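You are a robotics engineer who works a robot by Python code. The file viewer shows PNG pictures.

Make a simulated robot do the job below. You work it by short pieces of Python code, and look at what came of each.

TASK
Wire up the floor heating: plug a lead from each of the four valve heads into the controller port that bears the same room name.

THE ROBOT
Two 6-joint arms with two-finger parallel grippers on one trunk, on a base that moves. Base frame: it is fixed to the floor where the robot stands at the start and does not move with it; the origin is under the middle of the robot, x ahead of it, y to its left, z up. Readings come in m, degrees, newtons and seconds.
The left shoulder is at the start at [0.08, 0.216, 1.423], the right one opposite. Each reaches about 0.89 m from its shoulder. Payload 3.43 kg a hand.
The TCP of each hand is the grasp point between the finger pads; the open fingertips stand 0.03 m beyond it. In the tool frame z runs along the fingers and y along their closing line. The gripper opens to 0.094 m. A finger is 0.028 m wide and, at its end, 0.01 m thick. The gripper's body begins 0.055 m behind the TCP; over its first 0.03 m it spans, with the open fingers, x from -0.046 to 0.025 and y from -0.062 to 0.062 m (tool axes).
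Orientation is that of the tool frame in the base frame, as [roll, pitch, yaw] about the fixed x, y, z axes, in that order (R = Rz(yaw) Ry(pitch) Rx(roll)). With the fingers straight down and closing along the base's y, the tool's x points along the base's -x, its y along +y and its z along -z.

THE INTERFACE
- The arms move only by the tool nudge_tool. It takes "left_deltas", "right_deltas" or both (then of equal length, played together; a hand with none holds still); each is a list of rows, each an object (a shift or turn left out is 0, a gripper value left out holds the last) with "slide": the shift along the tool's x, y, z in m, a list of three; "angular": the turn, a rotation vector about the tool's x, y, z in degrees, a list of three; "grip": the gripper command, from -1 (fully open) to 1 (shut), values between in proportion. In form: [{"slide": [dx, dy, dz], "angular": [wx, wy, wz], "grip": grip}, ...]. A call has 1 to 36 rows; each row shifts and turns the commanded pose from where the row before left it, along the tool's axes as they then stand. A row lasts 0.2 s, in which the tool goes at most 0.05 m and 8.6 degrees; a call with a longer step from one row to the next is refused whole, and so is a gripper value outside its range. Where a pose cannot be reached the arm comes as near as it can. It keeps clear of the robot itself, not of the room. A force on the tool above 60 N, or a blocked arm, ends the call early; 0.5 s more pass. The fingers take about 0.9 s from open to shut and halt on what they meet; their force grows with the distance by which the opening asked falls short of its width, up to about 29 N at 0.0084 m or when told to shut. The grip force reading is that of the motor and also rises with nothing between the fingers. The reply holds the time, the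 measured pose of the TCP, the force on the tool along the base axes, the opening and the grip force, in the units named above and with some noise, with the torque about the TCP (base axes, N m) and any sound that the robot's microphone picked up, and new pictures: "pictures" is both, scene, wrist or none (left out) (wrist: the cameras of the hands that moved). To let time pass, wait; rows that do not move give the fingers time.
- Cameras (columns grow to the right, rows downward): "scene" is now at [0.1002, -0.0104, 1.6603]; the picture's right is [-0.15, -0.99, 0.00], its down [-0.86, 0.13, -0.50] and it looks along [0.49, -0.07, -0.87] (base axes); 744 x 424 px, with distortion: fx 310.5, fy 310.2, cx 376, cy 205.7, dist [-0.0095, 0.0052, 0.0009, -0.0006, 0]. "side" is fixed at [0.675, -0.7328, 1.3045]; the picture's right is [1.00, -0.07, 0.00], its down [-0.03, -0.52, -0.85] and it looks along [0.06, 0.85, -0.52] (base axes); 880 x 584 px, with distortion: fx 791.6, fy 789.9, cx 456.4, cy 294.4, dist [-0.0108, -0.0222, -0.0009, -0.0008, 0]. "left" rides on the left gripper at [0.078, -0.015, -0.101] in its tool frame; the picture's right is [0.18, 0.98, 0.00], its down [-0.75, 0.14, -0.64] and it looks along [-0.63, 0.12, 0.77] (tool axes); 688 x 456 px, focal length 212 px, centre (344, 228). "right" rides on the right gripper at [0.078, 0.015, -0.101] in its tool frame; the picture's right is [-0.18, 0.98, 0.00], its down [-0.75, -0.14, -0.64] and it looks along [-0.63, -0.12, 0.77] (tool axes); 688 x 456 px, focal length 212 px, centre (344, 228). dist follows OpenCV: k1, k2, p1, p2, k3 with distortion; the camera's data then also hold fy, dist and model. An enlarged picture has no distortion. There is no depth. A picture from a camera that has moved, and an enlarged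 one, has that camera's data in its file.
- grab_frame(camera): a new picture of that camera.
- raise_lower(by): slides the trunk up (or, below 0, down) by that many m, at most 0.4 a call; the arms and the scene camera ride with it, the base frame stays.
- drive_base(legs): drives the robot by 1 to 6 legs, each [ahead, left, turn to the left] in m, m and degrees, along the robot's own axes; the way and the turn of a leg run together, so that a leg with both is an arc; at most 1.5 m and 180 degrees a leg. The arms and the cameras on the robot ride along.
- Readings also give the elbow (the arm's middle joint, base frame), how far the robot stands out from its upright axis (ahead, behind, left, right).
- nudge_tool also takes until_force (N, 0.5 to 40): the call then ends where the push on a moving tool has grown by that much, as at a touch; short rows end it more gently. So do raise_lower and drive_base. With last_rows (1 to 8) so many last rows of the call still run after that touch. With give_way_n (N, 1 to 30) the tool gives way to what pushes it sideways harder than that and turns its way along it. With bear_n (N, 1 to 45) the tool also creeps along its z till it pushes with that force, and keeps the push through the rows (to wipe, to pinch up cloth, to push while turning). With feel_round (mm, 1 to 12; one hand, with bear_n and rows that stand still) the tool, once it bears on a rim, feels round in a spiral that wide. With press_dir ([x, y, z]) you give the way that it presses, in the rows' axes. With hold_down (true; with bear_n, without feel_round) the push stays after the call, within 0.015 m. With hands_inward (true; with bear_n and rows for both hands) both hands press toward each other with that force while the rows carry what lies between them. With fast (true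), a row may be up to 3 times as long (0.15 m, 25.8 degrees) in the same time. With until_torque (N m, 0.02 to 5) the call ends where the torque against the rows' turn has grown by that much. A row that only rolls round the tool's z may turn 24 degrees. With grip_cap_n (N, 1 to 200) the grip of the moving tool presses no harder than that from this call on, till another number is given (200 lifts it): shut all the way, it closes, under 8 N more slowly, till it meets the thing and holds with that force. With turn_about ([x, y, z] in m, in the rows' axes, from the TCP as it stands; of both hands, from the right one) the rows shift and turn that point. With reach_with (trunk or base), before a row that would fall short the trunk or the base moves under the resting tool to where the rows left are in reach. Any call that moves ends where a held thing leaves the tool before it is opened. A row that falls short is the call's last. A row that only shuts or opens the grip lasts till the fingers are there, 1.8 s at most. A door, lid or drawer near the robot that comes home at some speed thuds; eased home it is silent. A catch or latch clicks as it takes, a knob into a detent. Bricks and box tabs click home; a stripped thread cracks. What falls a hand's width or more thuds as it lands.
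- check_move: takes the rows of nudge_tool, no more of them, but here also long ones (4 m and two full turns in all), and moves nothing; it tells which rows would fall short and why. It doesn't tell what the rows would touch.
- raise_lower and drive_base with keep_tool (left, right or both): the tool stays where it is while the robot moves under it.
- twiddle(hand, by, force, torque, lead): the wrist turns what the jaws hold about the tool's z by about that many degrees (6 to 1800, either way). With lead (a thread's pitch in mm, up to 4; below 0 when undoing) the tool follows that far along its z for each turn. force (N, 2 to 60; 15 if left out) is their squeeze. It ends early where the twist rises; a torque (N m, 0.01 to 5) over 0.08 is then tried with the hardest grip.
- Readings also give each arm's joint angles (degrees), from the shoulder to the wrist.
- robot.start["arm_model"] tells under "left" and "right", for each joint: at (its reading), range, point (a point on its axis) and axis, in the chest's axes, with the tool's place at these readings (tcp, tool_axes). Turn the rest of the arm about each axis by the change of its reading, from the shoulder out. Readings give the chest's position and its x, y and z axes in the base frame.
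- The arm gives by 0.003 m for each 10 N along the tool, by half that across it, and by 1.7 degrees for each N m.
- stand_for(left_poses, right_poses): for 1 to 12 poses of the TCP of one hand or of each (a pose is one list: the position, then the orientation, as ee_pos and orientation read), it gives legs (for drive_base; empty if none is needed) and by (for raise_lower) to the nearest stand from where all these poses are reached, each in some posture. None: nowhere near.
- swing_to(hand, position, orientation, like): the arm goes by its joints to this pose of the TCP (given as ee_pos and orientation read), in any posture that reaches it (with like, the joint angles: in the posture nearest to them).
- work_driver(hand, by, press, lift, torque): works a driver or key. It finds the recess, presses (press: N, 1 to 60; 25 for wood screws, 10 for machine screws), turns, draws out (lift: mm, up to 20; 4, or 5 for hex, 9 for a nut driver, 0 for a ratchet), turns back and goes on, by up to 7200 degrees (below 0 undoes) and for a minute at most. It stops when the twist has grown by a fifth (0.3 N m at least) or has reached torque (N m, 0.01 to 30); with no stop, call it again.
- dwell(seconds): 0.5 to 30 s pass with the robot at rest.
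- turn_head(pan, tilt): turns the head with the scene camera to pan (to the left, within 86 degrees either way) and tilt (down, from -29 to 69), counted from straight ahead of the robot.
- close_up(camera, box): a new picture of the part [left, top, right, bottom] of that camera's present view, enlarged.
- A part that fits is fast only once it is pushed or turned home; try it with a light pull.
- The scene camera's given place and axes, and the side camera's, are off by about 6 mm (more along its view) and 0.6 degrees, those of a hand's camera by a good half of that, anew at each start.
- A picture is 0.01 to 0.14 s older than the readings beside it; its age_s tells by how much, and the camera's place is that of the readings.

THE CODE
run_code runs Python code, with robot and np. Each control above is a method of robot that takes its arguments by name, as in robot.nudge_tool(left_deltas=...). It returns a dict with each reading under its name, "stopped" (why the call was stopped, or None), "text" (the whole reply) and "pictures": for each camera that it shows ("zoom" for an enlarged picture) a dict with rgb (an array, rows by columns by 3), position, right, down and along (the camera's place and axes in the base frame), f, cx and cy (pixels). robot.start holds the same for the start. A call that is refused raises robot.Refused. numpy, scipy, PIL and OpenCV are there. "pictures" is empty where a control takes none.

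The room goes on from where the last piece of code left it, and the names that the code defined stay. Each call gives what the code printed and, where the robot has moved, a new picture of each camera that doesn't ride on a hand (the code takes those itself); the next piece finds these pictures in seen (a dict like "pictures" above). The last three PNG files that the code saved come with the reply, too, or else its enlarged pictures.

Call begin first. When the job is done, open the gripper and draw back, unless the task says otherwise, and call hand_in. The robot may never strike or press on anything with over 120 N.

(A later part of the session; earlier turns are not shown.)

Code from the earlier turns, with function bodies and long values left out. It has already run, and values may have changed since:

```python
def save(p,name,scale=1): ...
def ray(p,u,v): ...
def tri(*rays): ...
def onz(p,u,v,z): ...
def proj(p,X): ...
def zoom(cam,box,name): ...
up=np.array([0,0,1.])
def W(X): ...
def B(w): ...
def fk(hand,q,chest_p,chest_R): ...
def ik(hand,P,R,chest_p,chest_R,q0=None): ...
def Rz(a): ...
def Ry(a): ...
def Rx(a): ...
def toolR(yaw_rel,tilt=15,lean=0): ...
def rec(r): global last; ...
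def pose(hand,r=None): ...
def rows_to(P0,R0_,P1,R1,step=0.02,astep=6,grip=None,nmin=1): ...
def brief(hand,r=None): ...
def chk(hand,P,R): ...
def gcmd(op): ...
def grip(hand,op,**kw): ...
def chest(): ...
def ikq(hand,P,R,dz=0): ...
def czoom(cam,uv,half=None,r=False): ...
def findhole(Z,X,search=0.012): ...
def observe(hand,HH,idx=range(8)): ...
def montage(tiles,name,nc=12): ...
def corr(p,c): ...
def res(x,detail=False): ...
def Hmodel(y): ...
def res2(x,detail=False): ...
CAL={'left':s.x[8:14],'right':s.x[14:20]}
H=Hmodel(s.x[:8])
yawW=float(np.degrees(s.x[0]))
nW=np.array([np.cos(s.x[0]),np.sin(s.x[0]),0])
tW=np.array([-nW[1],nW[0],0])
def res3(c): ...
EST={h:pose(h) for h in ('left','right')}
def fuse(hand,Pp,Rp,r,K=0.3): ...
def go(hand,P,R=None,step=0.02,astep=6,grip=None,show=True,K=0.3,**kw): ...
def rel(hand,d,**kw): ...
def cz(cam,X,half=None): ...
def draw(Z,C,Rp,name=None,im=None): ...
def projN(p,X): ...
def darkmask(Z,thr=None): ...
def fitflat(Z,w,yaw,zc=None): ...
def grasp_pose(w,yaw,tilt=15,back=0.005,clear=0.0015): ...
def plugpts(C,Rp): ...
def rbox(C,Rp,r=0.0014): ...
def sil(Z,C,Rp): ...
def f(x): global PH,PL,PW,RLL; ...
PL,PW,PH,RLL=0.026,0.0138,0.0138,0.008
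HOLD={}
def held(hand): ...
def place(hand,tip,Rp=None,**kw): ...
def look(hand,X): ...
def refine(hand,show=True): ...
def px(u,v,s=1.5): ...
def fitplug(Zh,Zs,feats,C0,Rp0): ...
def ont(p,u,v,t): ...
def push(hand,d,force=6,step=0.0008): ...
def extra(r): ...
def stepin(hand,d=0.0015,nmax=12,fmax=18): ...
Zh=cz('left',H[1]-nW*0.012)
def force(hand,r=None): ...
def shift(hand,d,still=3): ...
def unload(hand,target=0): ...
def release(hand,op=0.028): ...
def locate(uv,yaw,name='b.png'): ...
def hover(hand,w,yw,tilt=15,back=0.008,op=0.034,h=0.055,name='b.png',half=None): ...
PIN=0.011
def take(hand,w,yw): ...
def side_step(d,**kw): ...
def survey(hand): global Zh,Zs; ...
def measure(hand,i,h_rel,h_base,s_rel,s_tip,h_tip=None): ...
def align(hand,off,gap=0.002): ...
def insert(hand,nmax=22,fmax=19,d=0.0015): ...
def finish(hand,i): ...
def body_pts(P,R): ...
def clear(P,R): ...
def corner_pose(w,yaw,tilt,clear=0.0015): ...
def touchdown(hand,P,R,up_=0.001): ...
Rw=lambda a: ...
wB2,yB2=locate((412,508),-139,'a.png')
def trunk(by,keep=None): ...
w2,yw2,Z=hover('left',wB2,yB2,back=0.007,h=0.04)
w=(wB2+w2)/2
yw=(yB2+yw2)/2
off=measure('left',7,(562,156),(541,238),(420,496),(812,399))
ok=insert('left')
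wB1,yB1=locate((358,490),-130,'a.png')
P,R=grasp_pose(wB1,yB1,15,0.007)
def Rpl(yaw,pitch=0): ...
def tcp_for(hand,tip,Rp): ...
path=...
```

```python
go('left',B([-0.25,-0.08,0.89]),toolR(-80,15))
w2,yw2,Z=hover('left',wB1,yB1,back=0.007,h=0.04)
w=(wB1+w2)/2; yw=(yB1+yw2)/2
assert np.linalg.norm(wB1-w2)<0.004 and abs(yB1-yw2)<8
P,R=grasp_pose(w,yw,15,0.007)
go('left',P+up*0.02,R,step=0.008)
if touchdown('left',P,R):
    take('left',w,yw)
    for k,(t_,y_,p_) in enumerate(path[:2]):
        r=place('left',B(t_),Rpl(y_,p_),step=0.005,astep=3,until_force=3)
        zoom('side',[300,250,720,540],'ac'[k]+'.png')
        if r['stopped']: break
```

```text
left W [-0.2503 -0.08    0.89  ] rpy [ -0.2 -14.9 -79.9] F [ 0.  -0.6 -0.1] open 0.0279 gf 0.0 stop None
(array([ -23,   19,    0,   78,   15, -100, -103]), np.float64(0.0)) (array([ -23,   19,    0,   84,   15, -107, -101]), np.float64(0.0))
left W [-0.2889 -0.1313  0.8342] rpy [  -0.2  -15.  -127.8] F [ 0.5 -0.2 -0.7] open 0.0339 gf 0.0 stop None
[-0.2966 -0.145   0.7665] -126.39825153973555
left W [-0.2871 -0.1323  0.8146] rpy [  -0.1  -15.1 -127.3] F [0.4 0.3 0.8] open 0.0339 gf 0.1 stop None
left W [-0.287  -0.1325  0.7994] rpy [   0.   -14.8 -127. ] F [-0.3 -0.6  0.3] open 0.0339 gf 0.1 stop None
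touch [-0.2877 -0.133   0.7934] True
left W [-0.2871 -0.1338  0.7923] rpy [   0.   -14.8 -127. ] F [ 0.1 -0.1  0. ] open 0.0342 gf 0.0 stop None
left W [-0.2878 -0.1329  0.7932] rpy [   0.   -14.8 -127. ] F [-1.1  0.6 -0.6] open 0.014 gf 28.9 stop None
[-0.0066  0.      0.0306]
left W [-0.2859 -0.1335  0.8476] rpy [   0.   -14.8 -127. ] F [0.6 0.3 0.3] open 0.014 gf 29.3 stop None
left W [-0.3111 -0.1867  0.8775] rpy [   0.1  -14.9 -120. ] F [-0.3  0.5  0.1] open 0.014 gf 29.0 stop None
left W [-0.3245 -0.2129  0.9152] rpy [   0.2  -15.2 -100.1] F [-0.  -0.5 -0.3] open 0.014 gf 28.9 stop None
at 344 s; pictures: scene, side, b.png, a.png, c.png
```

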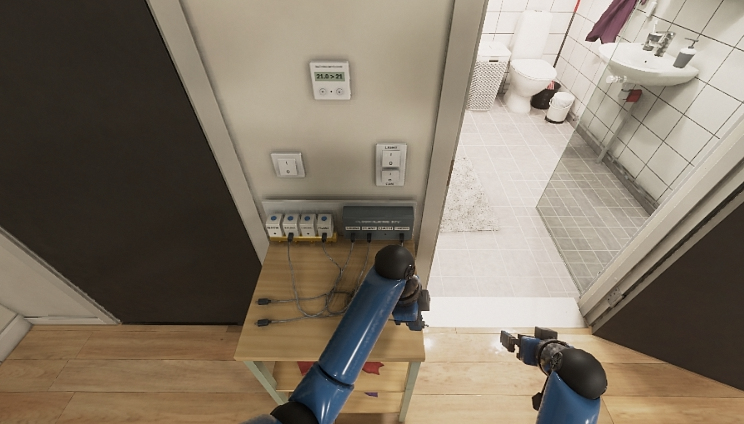

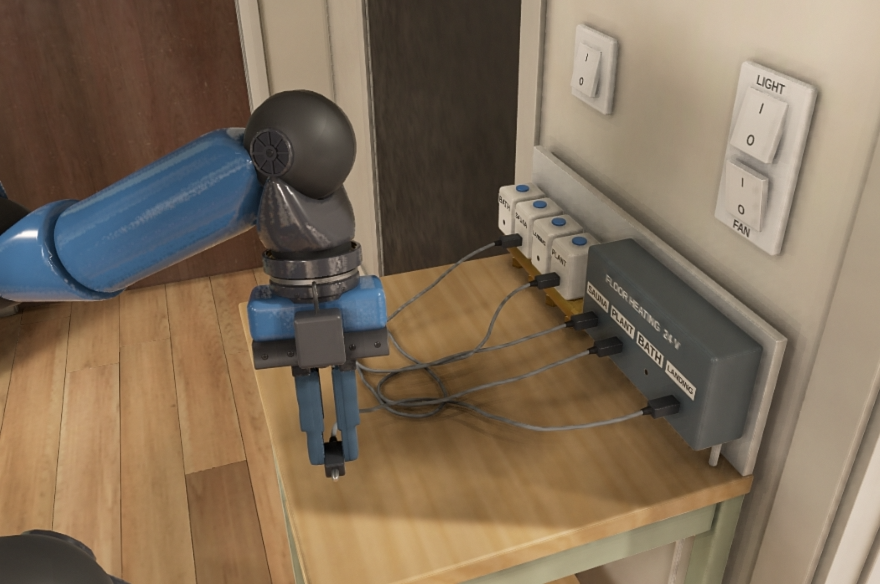

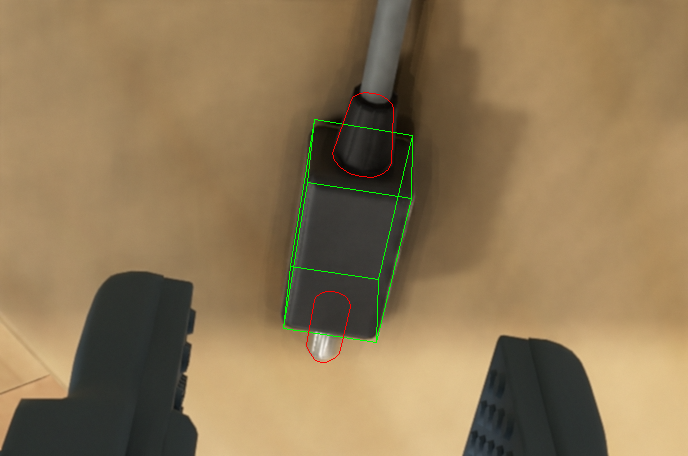

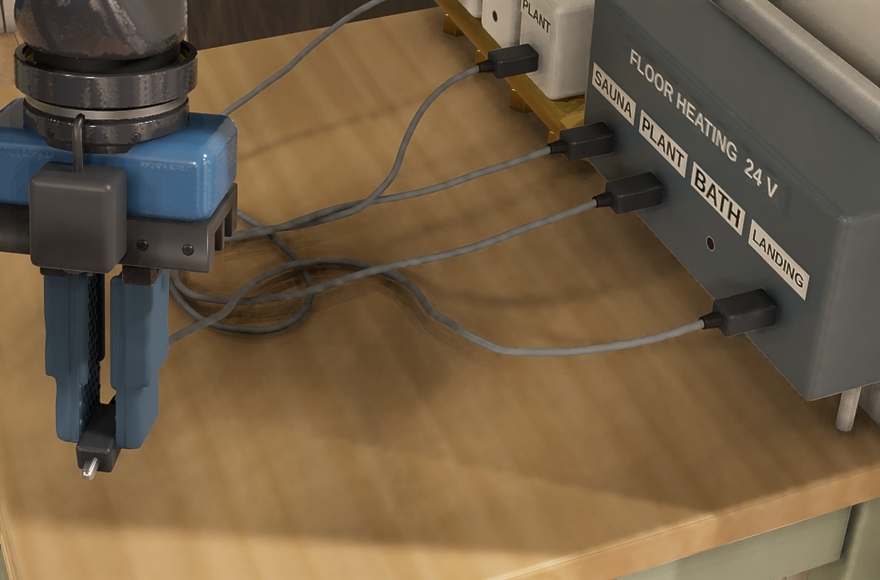

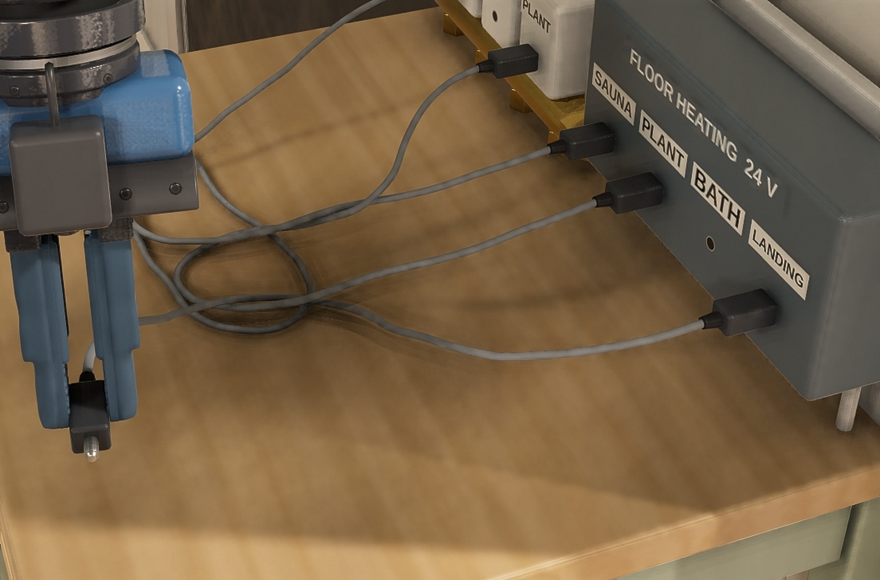

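```python
for k,(t_,y_,p_) in enumerate(path[2:6]):
    r=place('left',B(t_),Rpl(y_,p_),step=0.008,astep=3,until_force=3)
    if k>0: zoom('side',[280,150,720,480],'abc'[k-1]+'.png')
    if r['stopped']: break
```

```text
left W [-0.2843 -0.1581  0.9815] rpy [  0.2 -24.9 -69.8] F [-0.3  0.4 -0.5] open 0.014 gf 28.8 stop None
left W [-0.2278 -0.0369  1.0234] rpy [  0.2 -35.  -30.4] F [ 0.2  0.8 -0.7] open 0.014 gf 28.7 stop None
left W [-0.1553  0.0585  0.9812] rpy [ -0.1 -34.9  -0. ] F [-0.1 -0.1  0.5] open 0.014 gf 28.9 stop None
left W [-0.0919  0.0986  0.9061] rpy [ -0.  -19.9  -0.1] F [-0.   0.3  0.4] open 0.014 gf 28.9 stop None
at 365 s; pictures: scene, side, a.png, b.png, c.png
```

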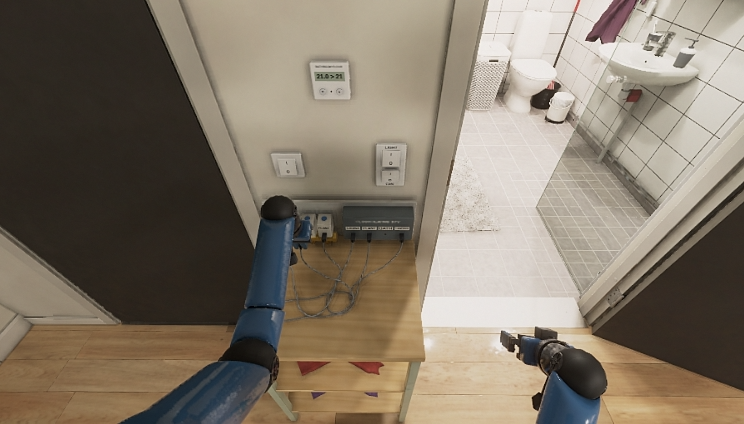

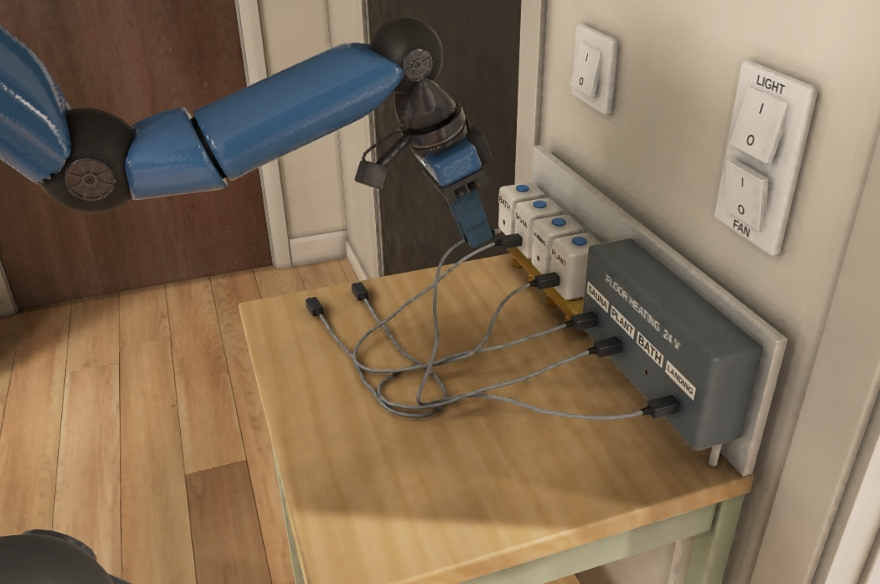

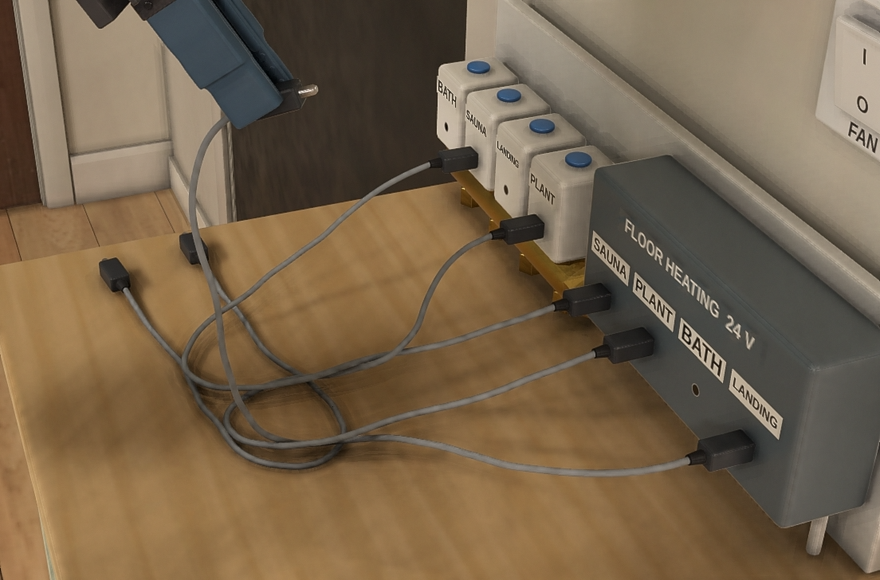

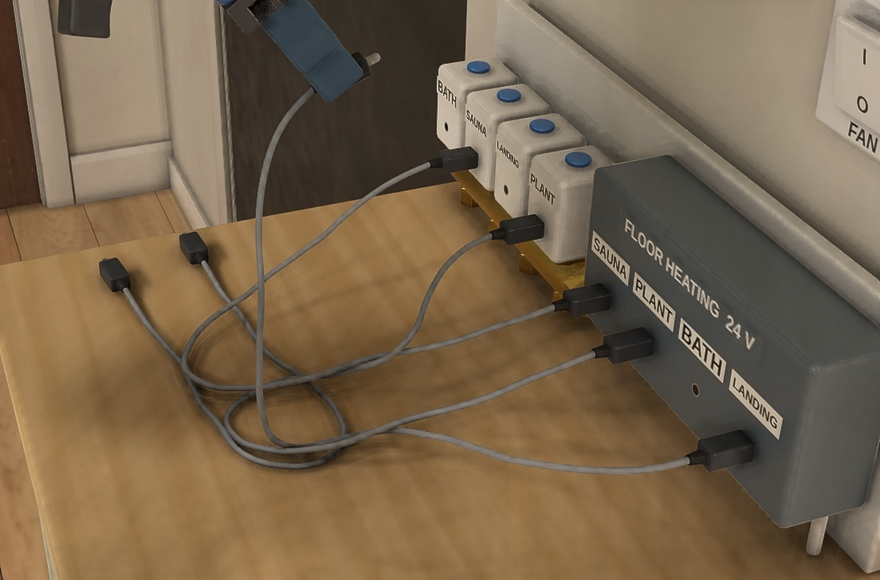

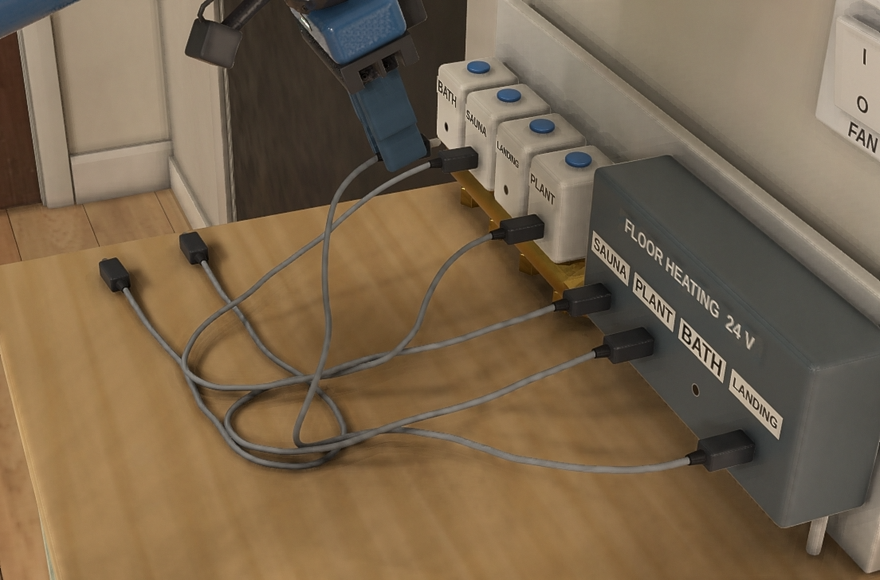

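```python
place('left',H[2]-nW*0.022,step=0.008,astep=3)
place('left',H[2]-nW*0.005,step=0.006)
survey('left')
```

```text
left W [-0.0594  0.0986  0.8602] rpy [ -0.1 -14.7  -0. ] F [0.1 0.5 0.2] open 0.014 gf 29.0 stop None
left W [-0.0439  0.0987  0.8596] rpy [ -0.1 -14.8  -0. ] F [ 0.5 -0.9 -0.1] open 0.014 gf 29.1 stop None
holes [0] corr [ 0.1849  0.212  -0.1087] [-0.0204  0.0224  0.0088] res [0. 0.]
at 367 s; pictures: scene, side, b.png, a.png
```

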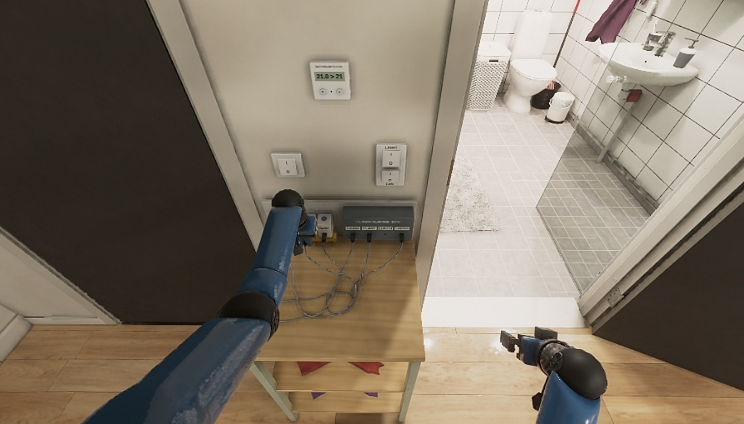

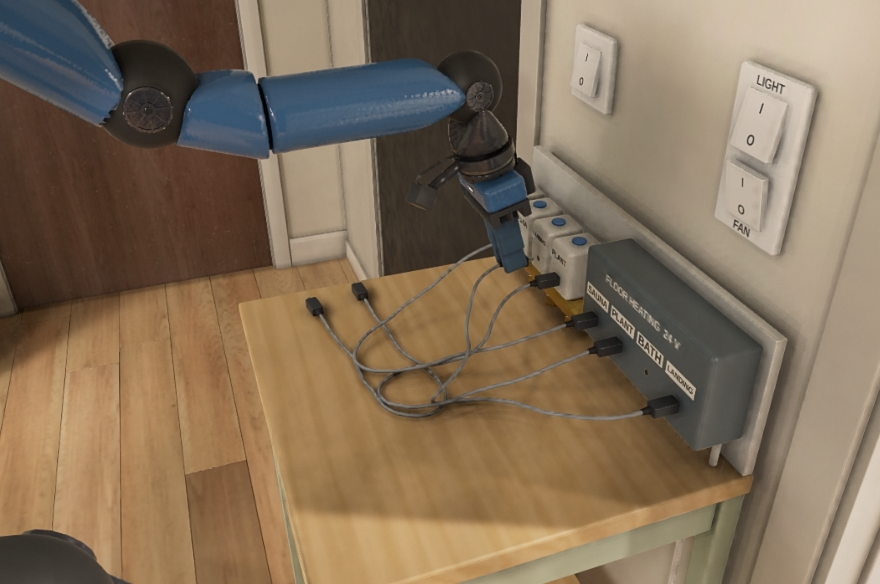

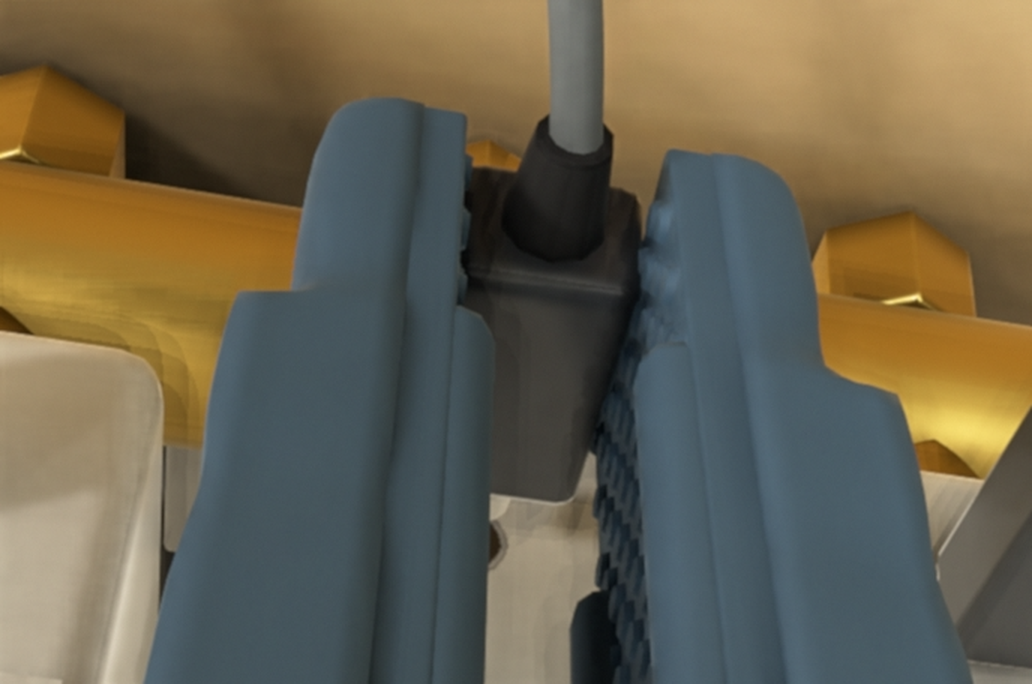

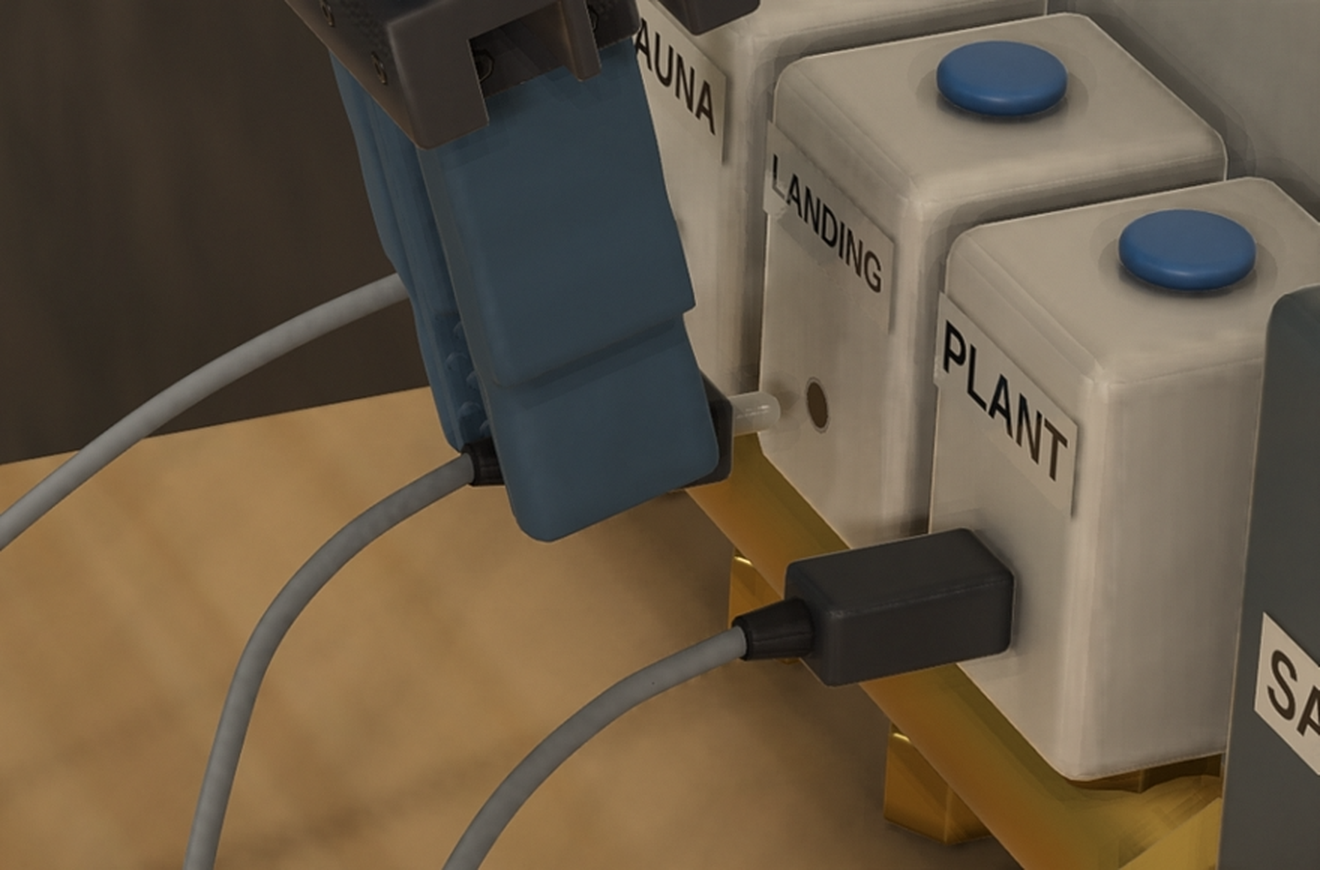

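```python
def rimcheck(i,u):
    pts=np.array([proj(Zh,H[i]+0.0039*(tW*np.cos(a)+up*np.sin(a))) for a in np.linspace(-1,1,21)]); pu=(pts[:,0].max()+.5)*1.5-.5
    d=(u-pu)/1.5/Zh['f']*((H[i]-Zh['position'])@Zh['along']); print('rim pred',pu,'seen',u,'mm',d*1000); return d
d=rimcheck(2,508)
off=measure('left',2,(574,139),(553,223),(470,465),(778,410))
off[1]-=d*0.7; off[2]+=d*0.7*0.55
align('left',off)
ok=insert('left')
if ok:
    finish('left',2)
    go('left',B([-0.22,0.33,0.93]),toolR(20,30))
    zoom('side',[280,220,700,490],'b.png'); zoom('scene',[240,215,430,350],'c.png');
else: save(cz('side',H[2]-nW*0.015),'a.png')
```

```text
rim pred 502.12387677130016 seen 508 mm 0.5573271331404752
res [ 0.    0.01 -0.   -0.28  0.31 -0.16 -0.15 -0.05] shift [-1.3023  0.5931  0.2124] pitch,yaw [ 0.073  -0.3384] tip-hole mm [-5.8197  0.6901 -0.1089]
  by side [-5.654   0.6901 -0.1976]
left W [-0.0392  0.1004  0.858 ] rpy [ -0.1 -14.7  -0. ] F [-0.2 -0.  -0.3] open 0.014 gf 29.0 stop None
   [-0.0383  0.0999  0.8592] [ 0.   0.  -0.2] []
   [-0.0361  0.099   0.8594] [-0.1 -1.3 -0.3] []
   [-0.0364  0.0995  0.859 ] [-0.9 -0.7 -1.7] []
   [-0.034   0.1005  0.8602] [-4.   0.3 -1.6] []
   [-0.0333  0.099   0.8591] [-4.6 -0.4 -1.5] []
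   [-0.0331  0.0989  0.8592] [-6.2 -0.5 -1.3] []
   [-0.0326  0.0987  0.8592] [-7.4  1.1  0.8] []
   [-0.0318  0.0995  0.8601] [-9.1  0.   1.4] []
   [-0.0315  0.0988  0.8603] [-10.   -0.6  -0.3] []
   [-0.0285  0.0986  0.8589] [-9.1  0.1 -2.1] ['heard: snap']
   [-0.0278  0.0995  0.8586] [-9.5  1.   1.3] []
   [-0.0277  0.0995  0.8587] [-12.6  -0.    1.6] []
   [-0.0277  0.0996  0.8587] [-14.5  -1.2   1.2] []
   [-0.0276  0.0996  0.8588] [-20.8  -0.4   2.7] []
snap True went 0.011619720762572342
   [-0.0277  0.0995  0.8586] [-12.7  -0.3   3.1] []
   [-0.0281  0.0995  0.8582] [-1.8 -0.1 -0.8] []
   [-0.0282  0.0995  0.8581] [ 2.4 -0.4  1. ] []
   [-0.0282  0.0995  0.8581] [ 2.9 -0.4  0.7] []
left W [-0.0297  0.0997  0.8581] rpy [ -0.1 -15.2   0.1] F [-1.3  0.2 -0.8] open 0.0278 gf 0.0 stop None
left W [-0.0361  0.0991  0.8844] rpy [ -0.1 -15.2   0.1] F [ 0.7 -0.1  0.3] open 0.0278 gf 0.1 stop None
left W [-0.075   0.1003  0.9036] rpy [ -0.1 -15.2   0.1] F [ 0.2  0.4 -0.3] open 0.0278 gf 0.0 stop None
left W [-0.2219  0.3295  0.9281] rpy [  0.3 -29.9  19.9] F [-0.4 -0.1 -0.2] open 0.0278 gf 0.0 stop None
at 394 s; pictures: scene, side, a.png, b.png, c.png
```

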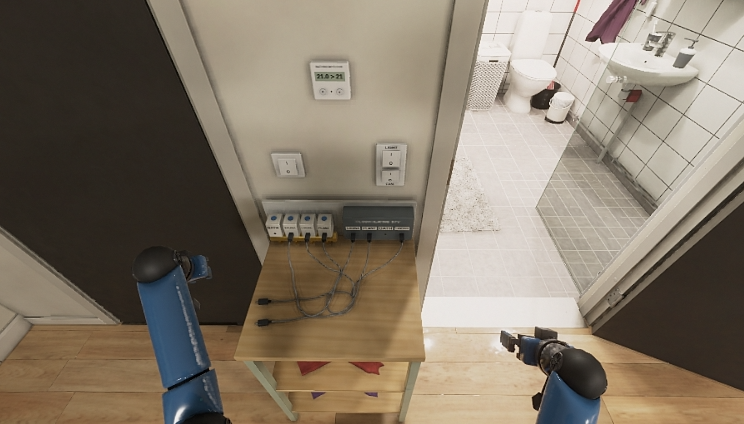

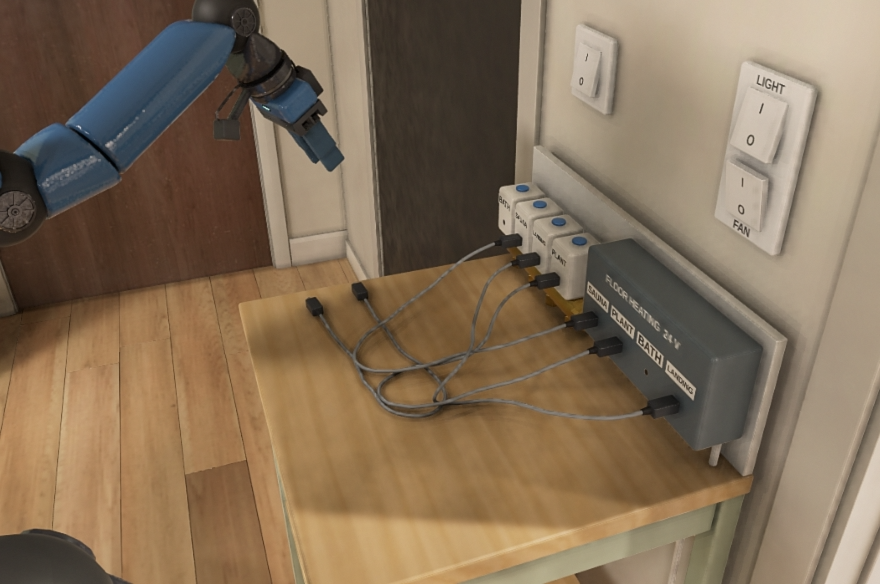

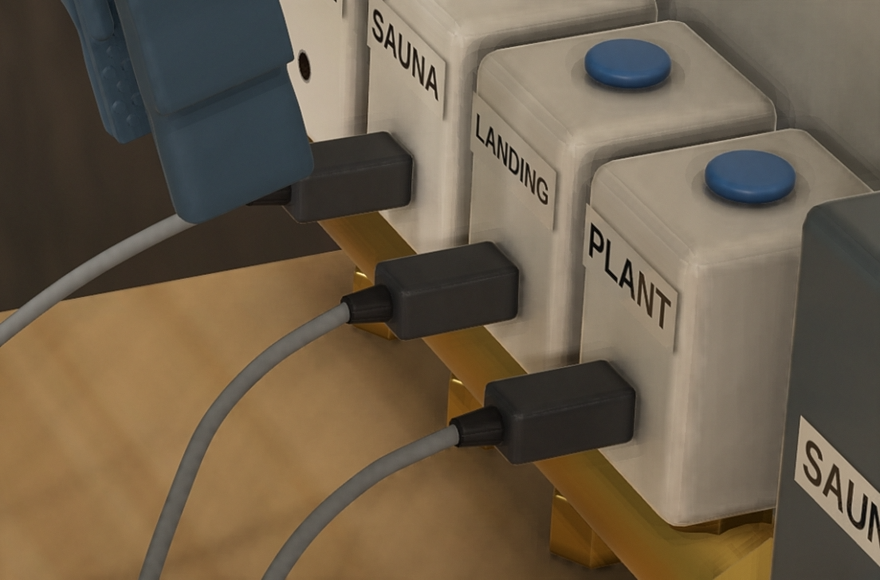

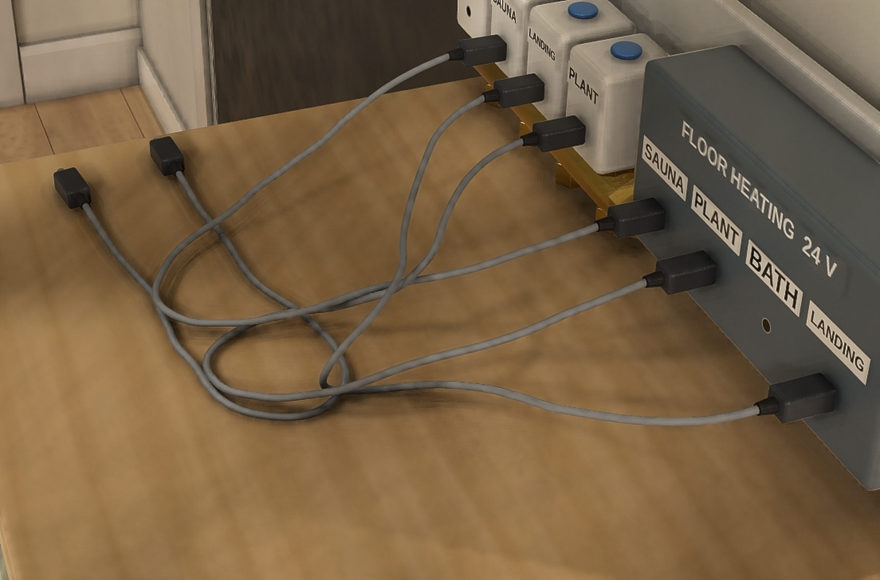

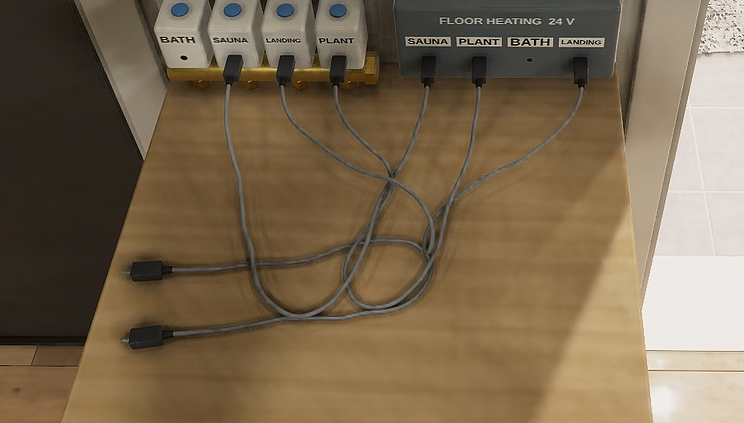

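```python
wD1,yD1=locate((360,291),86,'a.png'); wD2,yD2=locate((314,307),88,'b.png')
zoom('side',[340,335,480,435],'c.png')
P,R=grasp_pose(wD1,yD1,15,0.007); print(ikq('left',P,R),ikq('left',P+up*0.06,R))
path=[([-0.20,0.33,0.85],85,0),([-0.20,0.42,0.92],80,15),([-0.20,0.43,1.02],60,30),([-0.19,0.36,1.09],35,35),([-0.16,0.20,1.07],0,35),([-0.13,0.02,1.0],-10,25),([-0.08,-0.12,0.92],-5,10)]
for t_,y_,p_ in path: print(t_,ikq('left',*tcp_for('left',B(t_),Rpl(y_,p_))))
```

```text
[-0.2044  0.2052  0.7665] 90.0316598225364
[-0.2682  0.1883  0.7665] 94.88831592631286
(array([  5,  22,   0,  73, -15, -93,  83]), np.float64(0.0)) (array([   5,   22,    0,   83,  -15, -103,   81]), np.float64(0.0))
[-0.2, 0.33, 0.85] (array([  16,   26,    0,   82,  -14, -102,   64]), np.float64(0.0))
[-0.2, 0.42, 0.92] (array([ 21,  27,   0,  88, -25, -97,  51]), np.float64(0.0))
[-0.2, 0.43, 1.02] (array([ 23,  20,   0, 109, -25, -90,  27]), np.float64(0.0))
[-0.19, 0.36, 1.09] (array([ 24,  18,   0, 125,  -8, -93,   6]), np.float64(0.0))
[-0.16, 0.2, 1.07] (array([ 18,  13,   0, 128,  14, -92, -12]), np.float64(0.0))
[-0.13, 0.02, 1.0] (array([ -7,  14,   0, 117,   3, -92,  -3]), np.float64(0.0))
[-0.08, -0.12, 0.92] (array([-23,  31,   0,  83,  -7, -90,  16]), np.float64(0.0))
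at 394 s; pictures: a.png, b.png, c.png
```

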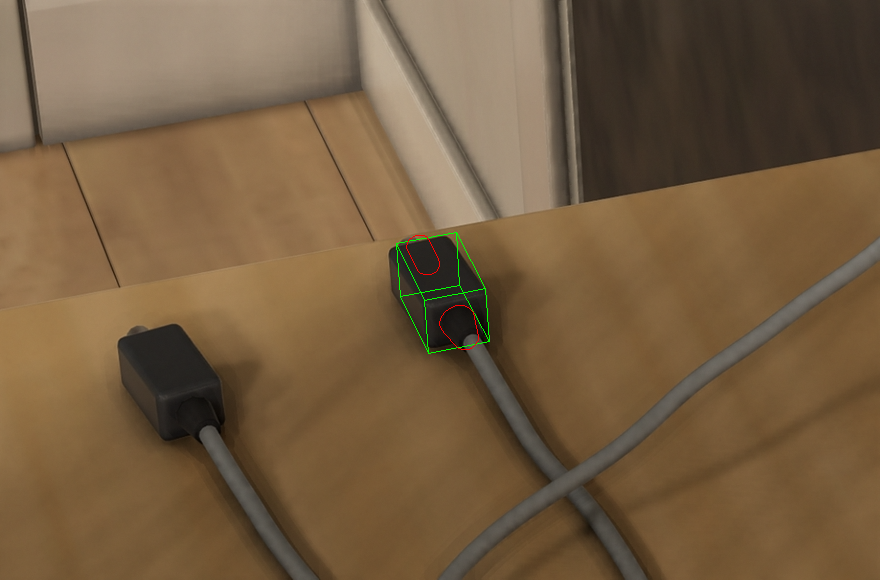

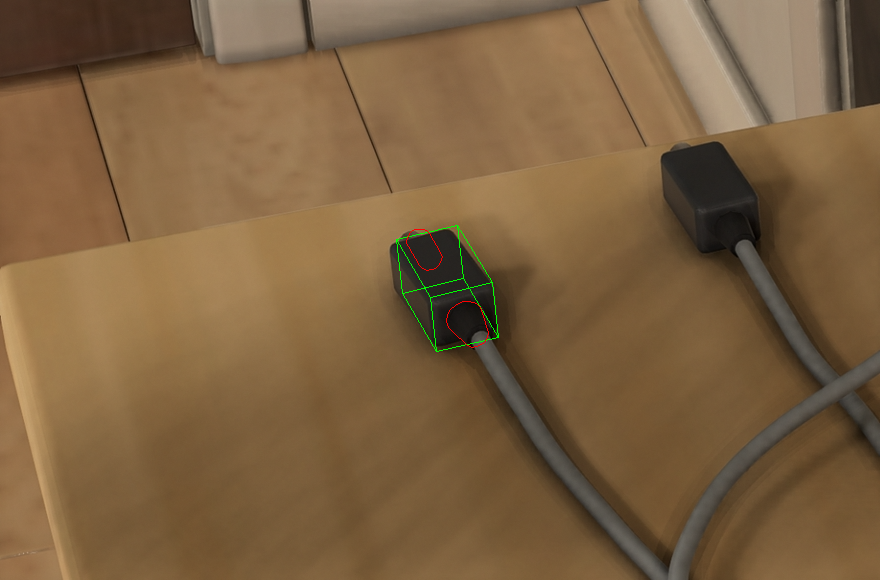

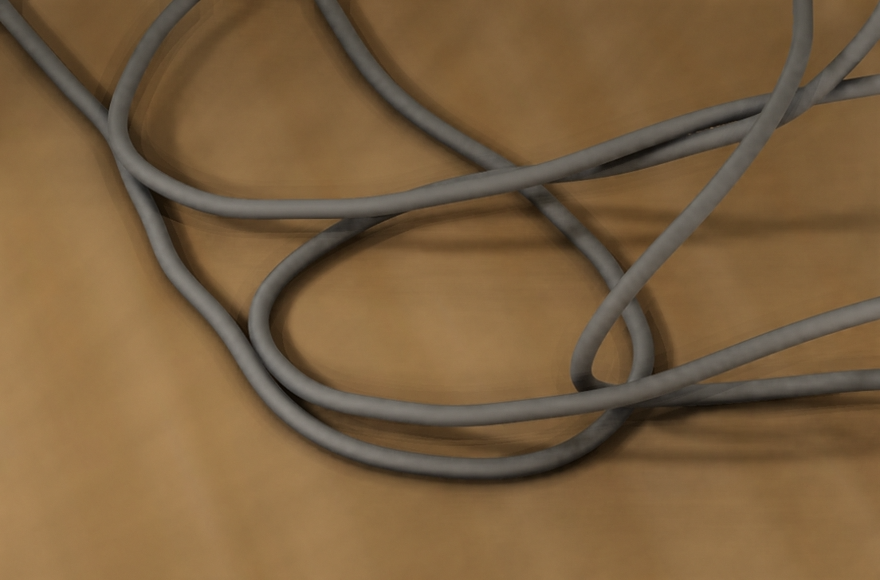

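```python
go('left',B([-0.21,0.22,0.88]),toolR(70,15))
w2,yw2,Z=hover('left',wD1,yD1,back=0.007,h=0.04)
w=(wD1+w2)/2; yw=(yD1+yw2)/2
assert np.linalg.norm(wD1-w2)<0.004 and abs(yD1-yw2)<10
P,R=grasp_pose(w,yw,15,0.007)
go('left',P+up*0.02,R,step=0.008)
if touchdown('left',P,R):
    save(cz('left',B(w)),'b.png')
    grip('left',0); hand='left'
    P,R=EST[hand]; HOLD[hand]=(R.T@(B(w)-P),R.T@Rz(yawW+yw)); HOLD[hand][0][1]=0; print(HOLD[hand][0])
    rel(hand,[0,0.02,0.02],step=0.005)
    r=place('left',B([-0.205,0.33,0.81]),Rpl(88,0),step=0.005,astep=3,until_force=3)
    zoom('side',[250,220,670,490],'a.png')
    if not r['stopped']:
        r=place('left',B([-0.205,0.42,0.84]),Rpl(85,10),step=0.005,astep=3,until_force=3)
        zoom('side',[250,220,670,490],'c.png')
```

```text
left W [-0.2092  0.219   0.8808] rpy [ -0.1 -15.2  70.2] F [0.8 0.7 0.2] open 0.0278 gf 0.0 stop None
(array([  5,  22,   0,  73, -15, -93,  83]), np.float64(0.0)) (array([   5,   22,    0,   80,  -15, -100,   82]), np.float64(0.0))
left W [-0.2028  0.1919  0.8346] rpy [  0.2 -15.2  89.9] F [ 0.1 -0.4 -0.5] open 0.0338 gf 0.1 stop None
[-0.2066  0.2077  0.7665] 94.42972102857937
left W [-0.2048  0.1922  0.8138] rpy [  0.3 -15.2  91.8] F [ 0.4 -0.  -0.2] open 0.0338 gf 0.1 stop None
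left W [-0.204   0.1918  0.7998] rpy [  0.  -14.9  92.4] F [ 0.9 -0.7  0.2] open 0.0338 gf 0.0 stop None
touch [-0.2044  0.1938  0.7926] True
left W [-0.204   0.1912  0.7933] rpy [  0.  -14.9  92.4] F [ 1.1 -0.3  1. ] open 0.0338 gf 0.1 stop None
left W [-0.2038  0.1913  0.7937] rpy [  0.  -14.9  92.4] F [-0.9  0.1  0. ] open 0.014 gf 29.0 stop None
[-0.0068  0.      0.0299]
left W [-0.2033  0.2121  0.8129] rpy [  0.  -14.9  92.4] F [0.  0.7 0. ] open 0.0139 gf 28.8 stop None
left W [-0.206   0.2943  0.8361] rpy [  0.1 -15.1  88.3] F [ 0.1 -0.4 -0.7] open 0.0139 gf 29.1 stop None
left W [-0.2072  0.3779  0.8607] rpy [ -0.1 -24.8  85.1] F [ 0.5 -0.5 -0.2] open 0.0139 gf 29.2 stop None
at 414 s; pictures: scene, side, b.png, a.png, c.png
```

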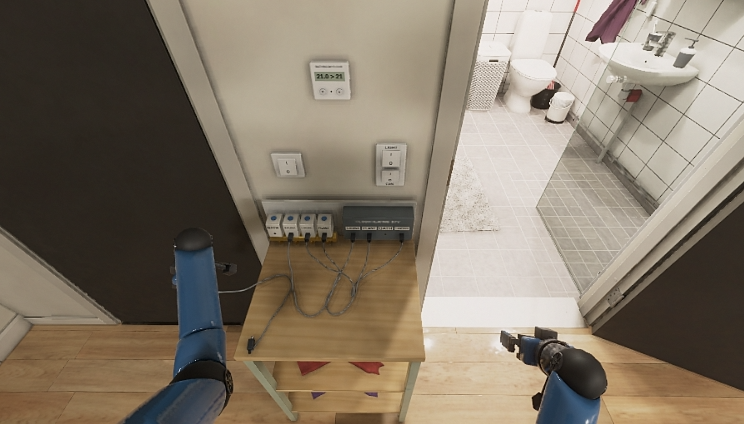

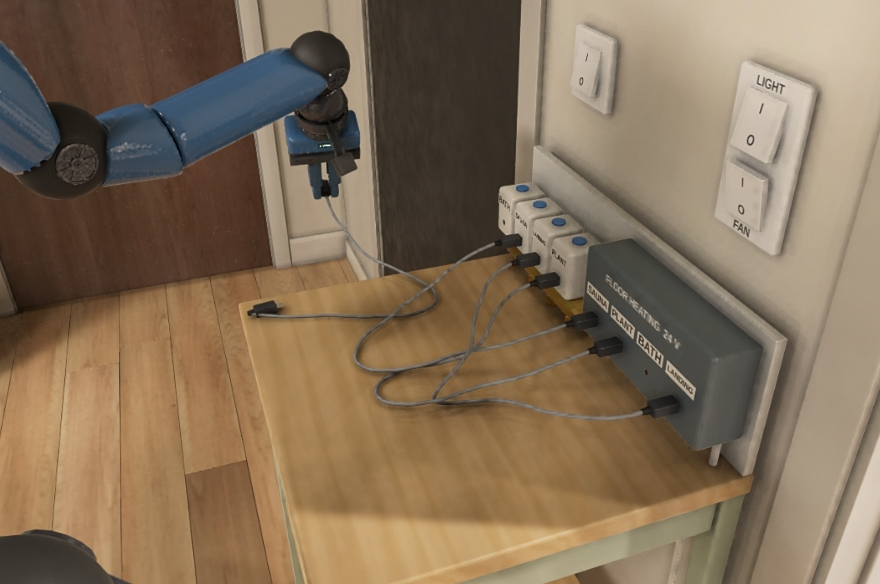

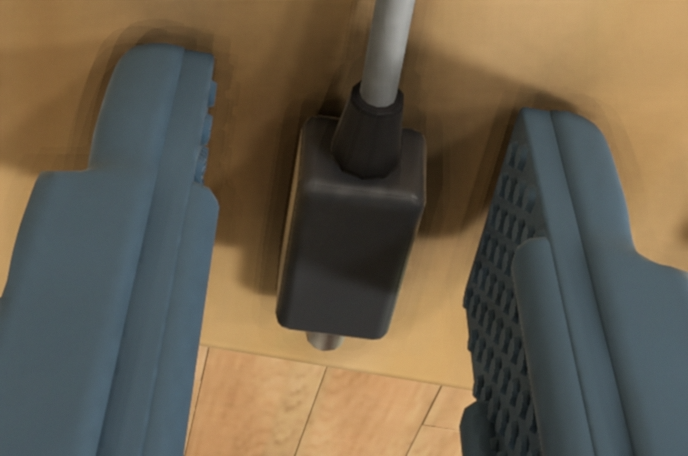

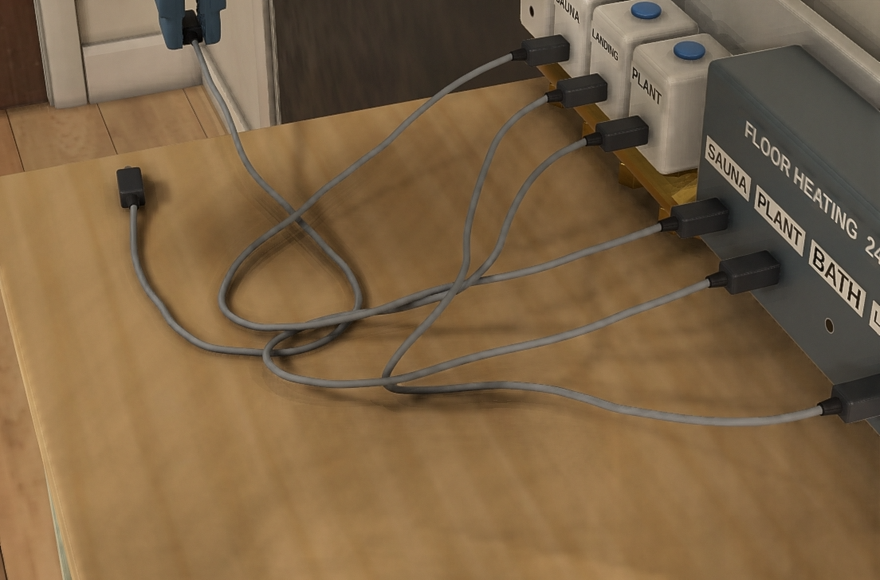

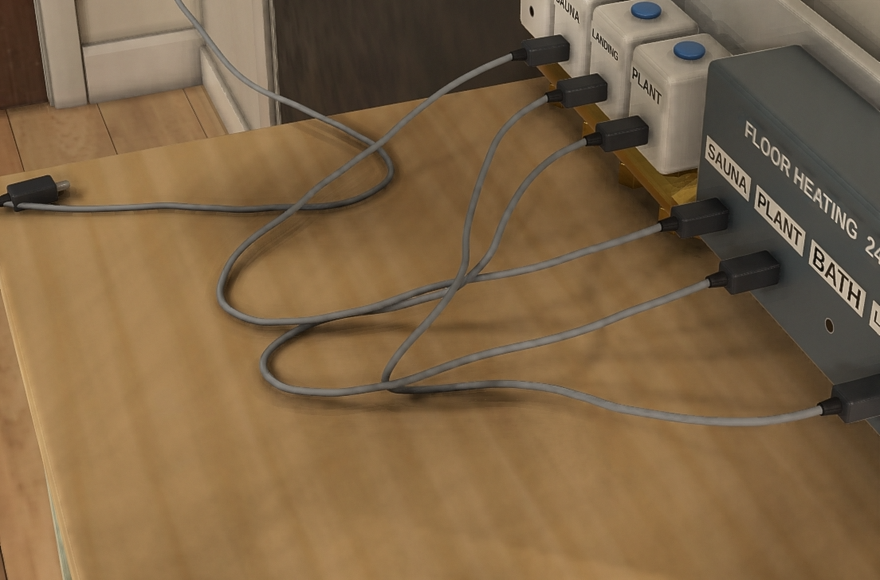

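```python
zoom('side',[200,270,346,366],'a.png'); zoom('scene',[205,275,329,365],'b.png')
L=robot.grab_frame(camera='left')['pictures']['left']; save(L,'c.png',1.5)
```

```text
at 414 s; pictures: a.png, b.png, c.png
```

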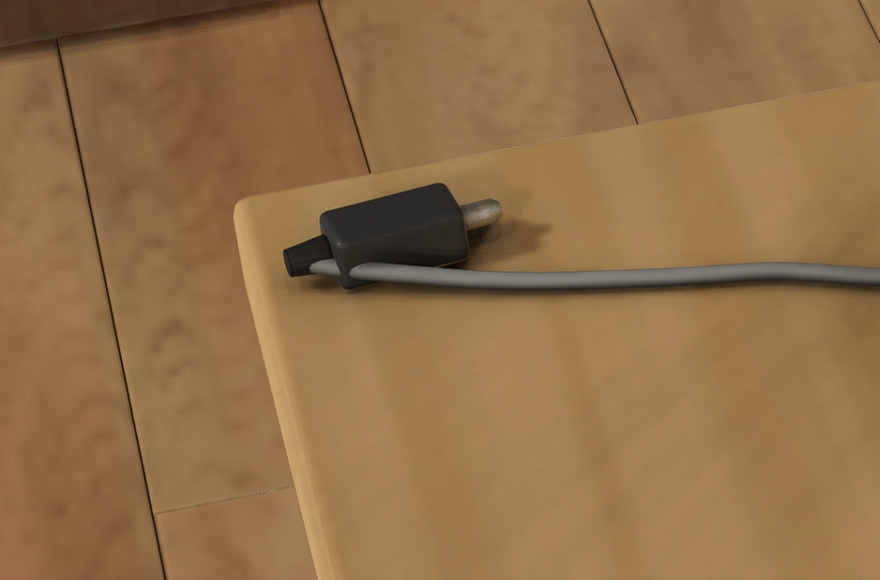

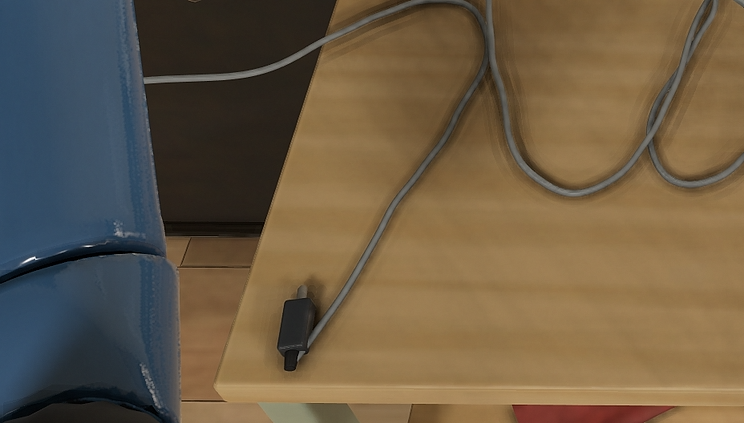

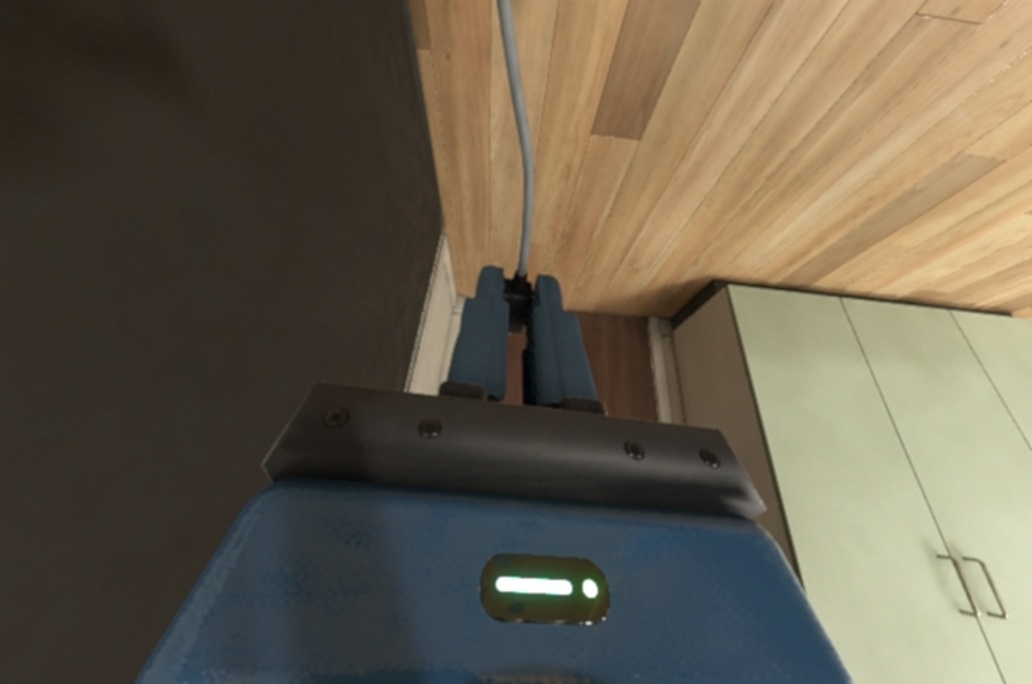

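```python
sd=corr(robot.grab_frame(camera='side')['pictures']['side'],CAL['side'])
for uv in [(250,314),(300,317),(360,317),(400,316),(425,310),(436,298),(430,286),(410,277)]: print(uv,W(onz(sd,*uv,0.7625)))
zoom('scene',[200,225,376,365],'a.png'); zoom('side',[310,210,530,380],'b.png');
```

```text
(250, 314) [-0.3485  0.2058  0.7625]
(300, 317) [-0.2901  0.1769  0.7625]
(360, 317) [-0.219   0.1508  0.7625]
(400, 316) [-0.171   0.1355  0.7625]
(425, 310) [-0.1369  0.138   0.7625]
(436, 298) [-0.1141  0.1609  0.7625]
(430, 286) [-0.1117  0.1928  0.7625]
(410, 277) [-0.1297  0.2252  0.7625]
at 414 s; pictures: a.png, b.png
```

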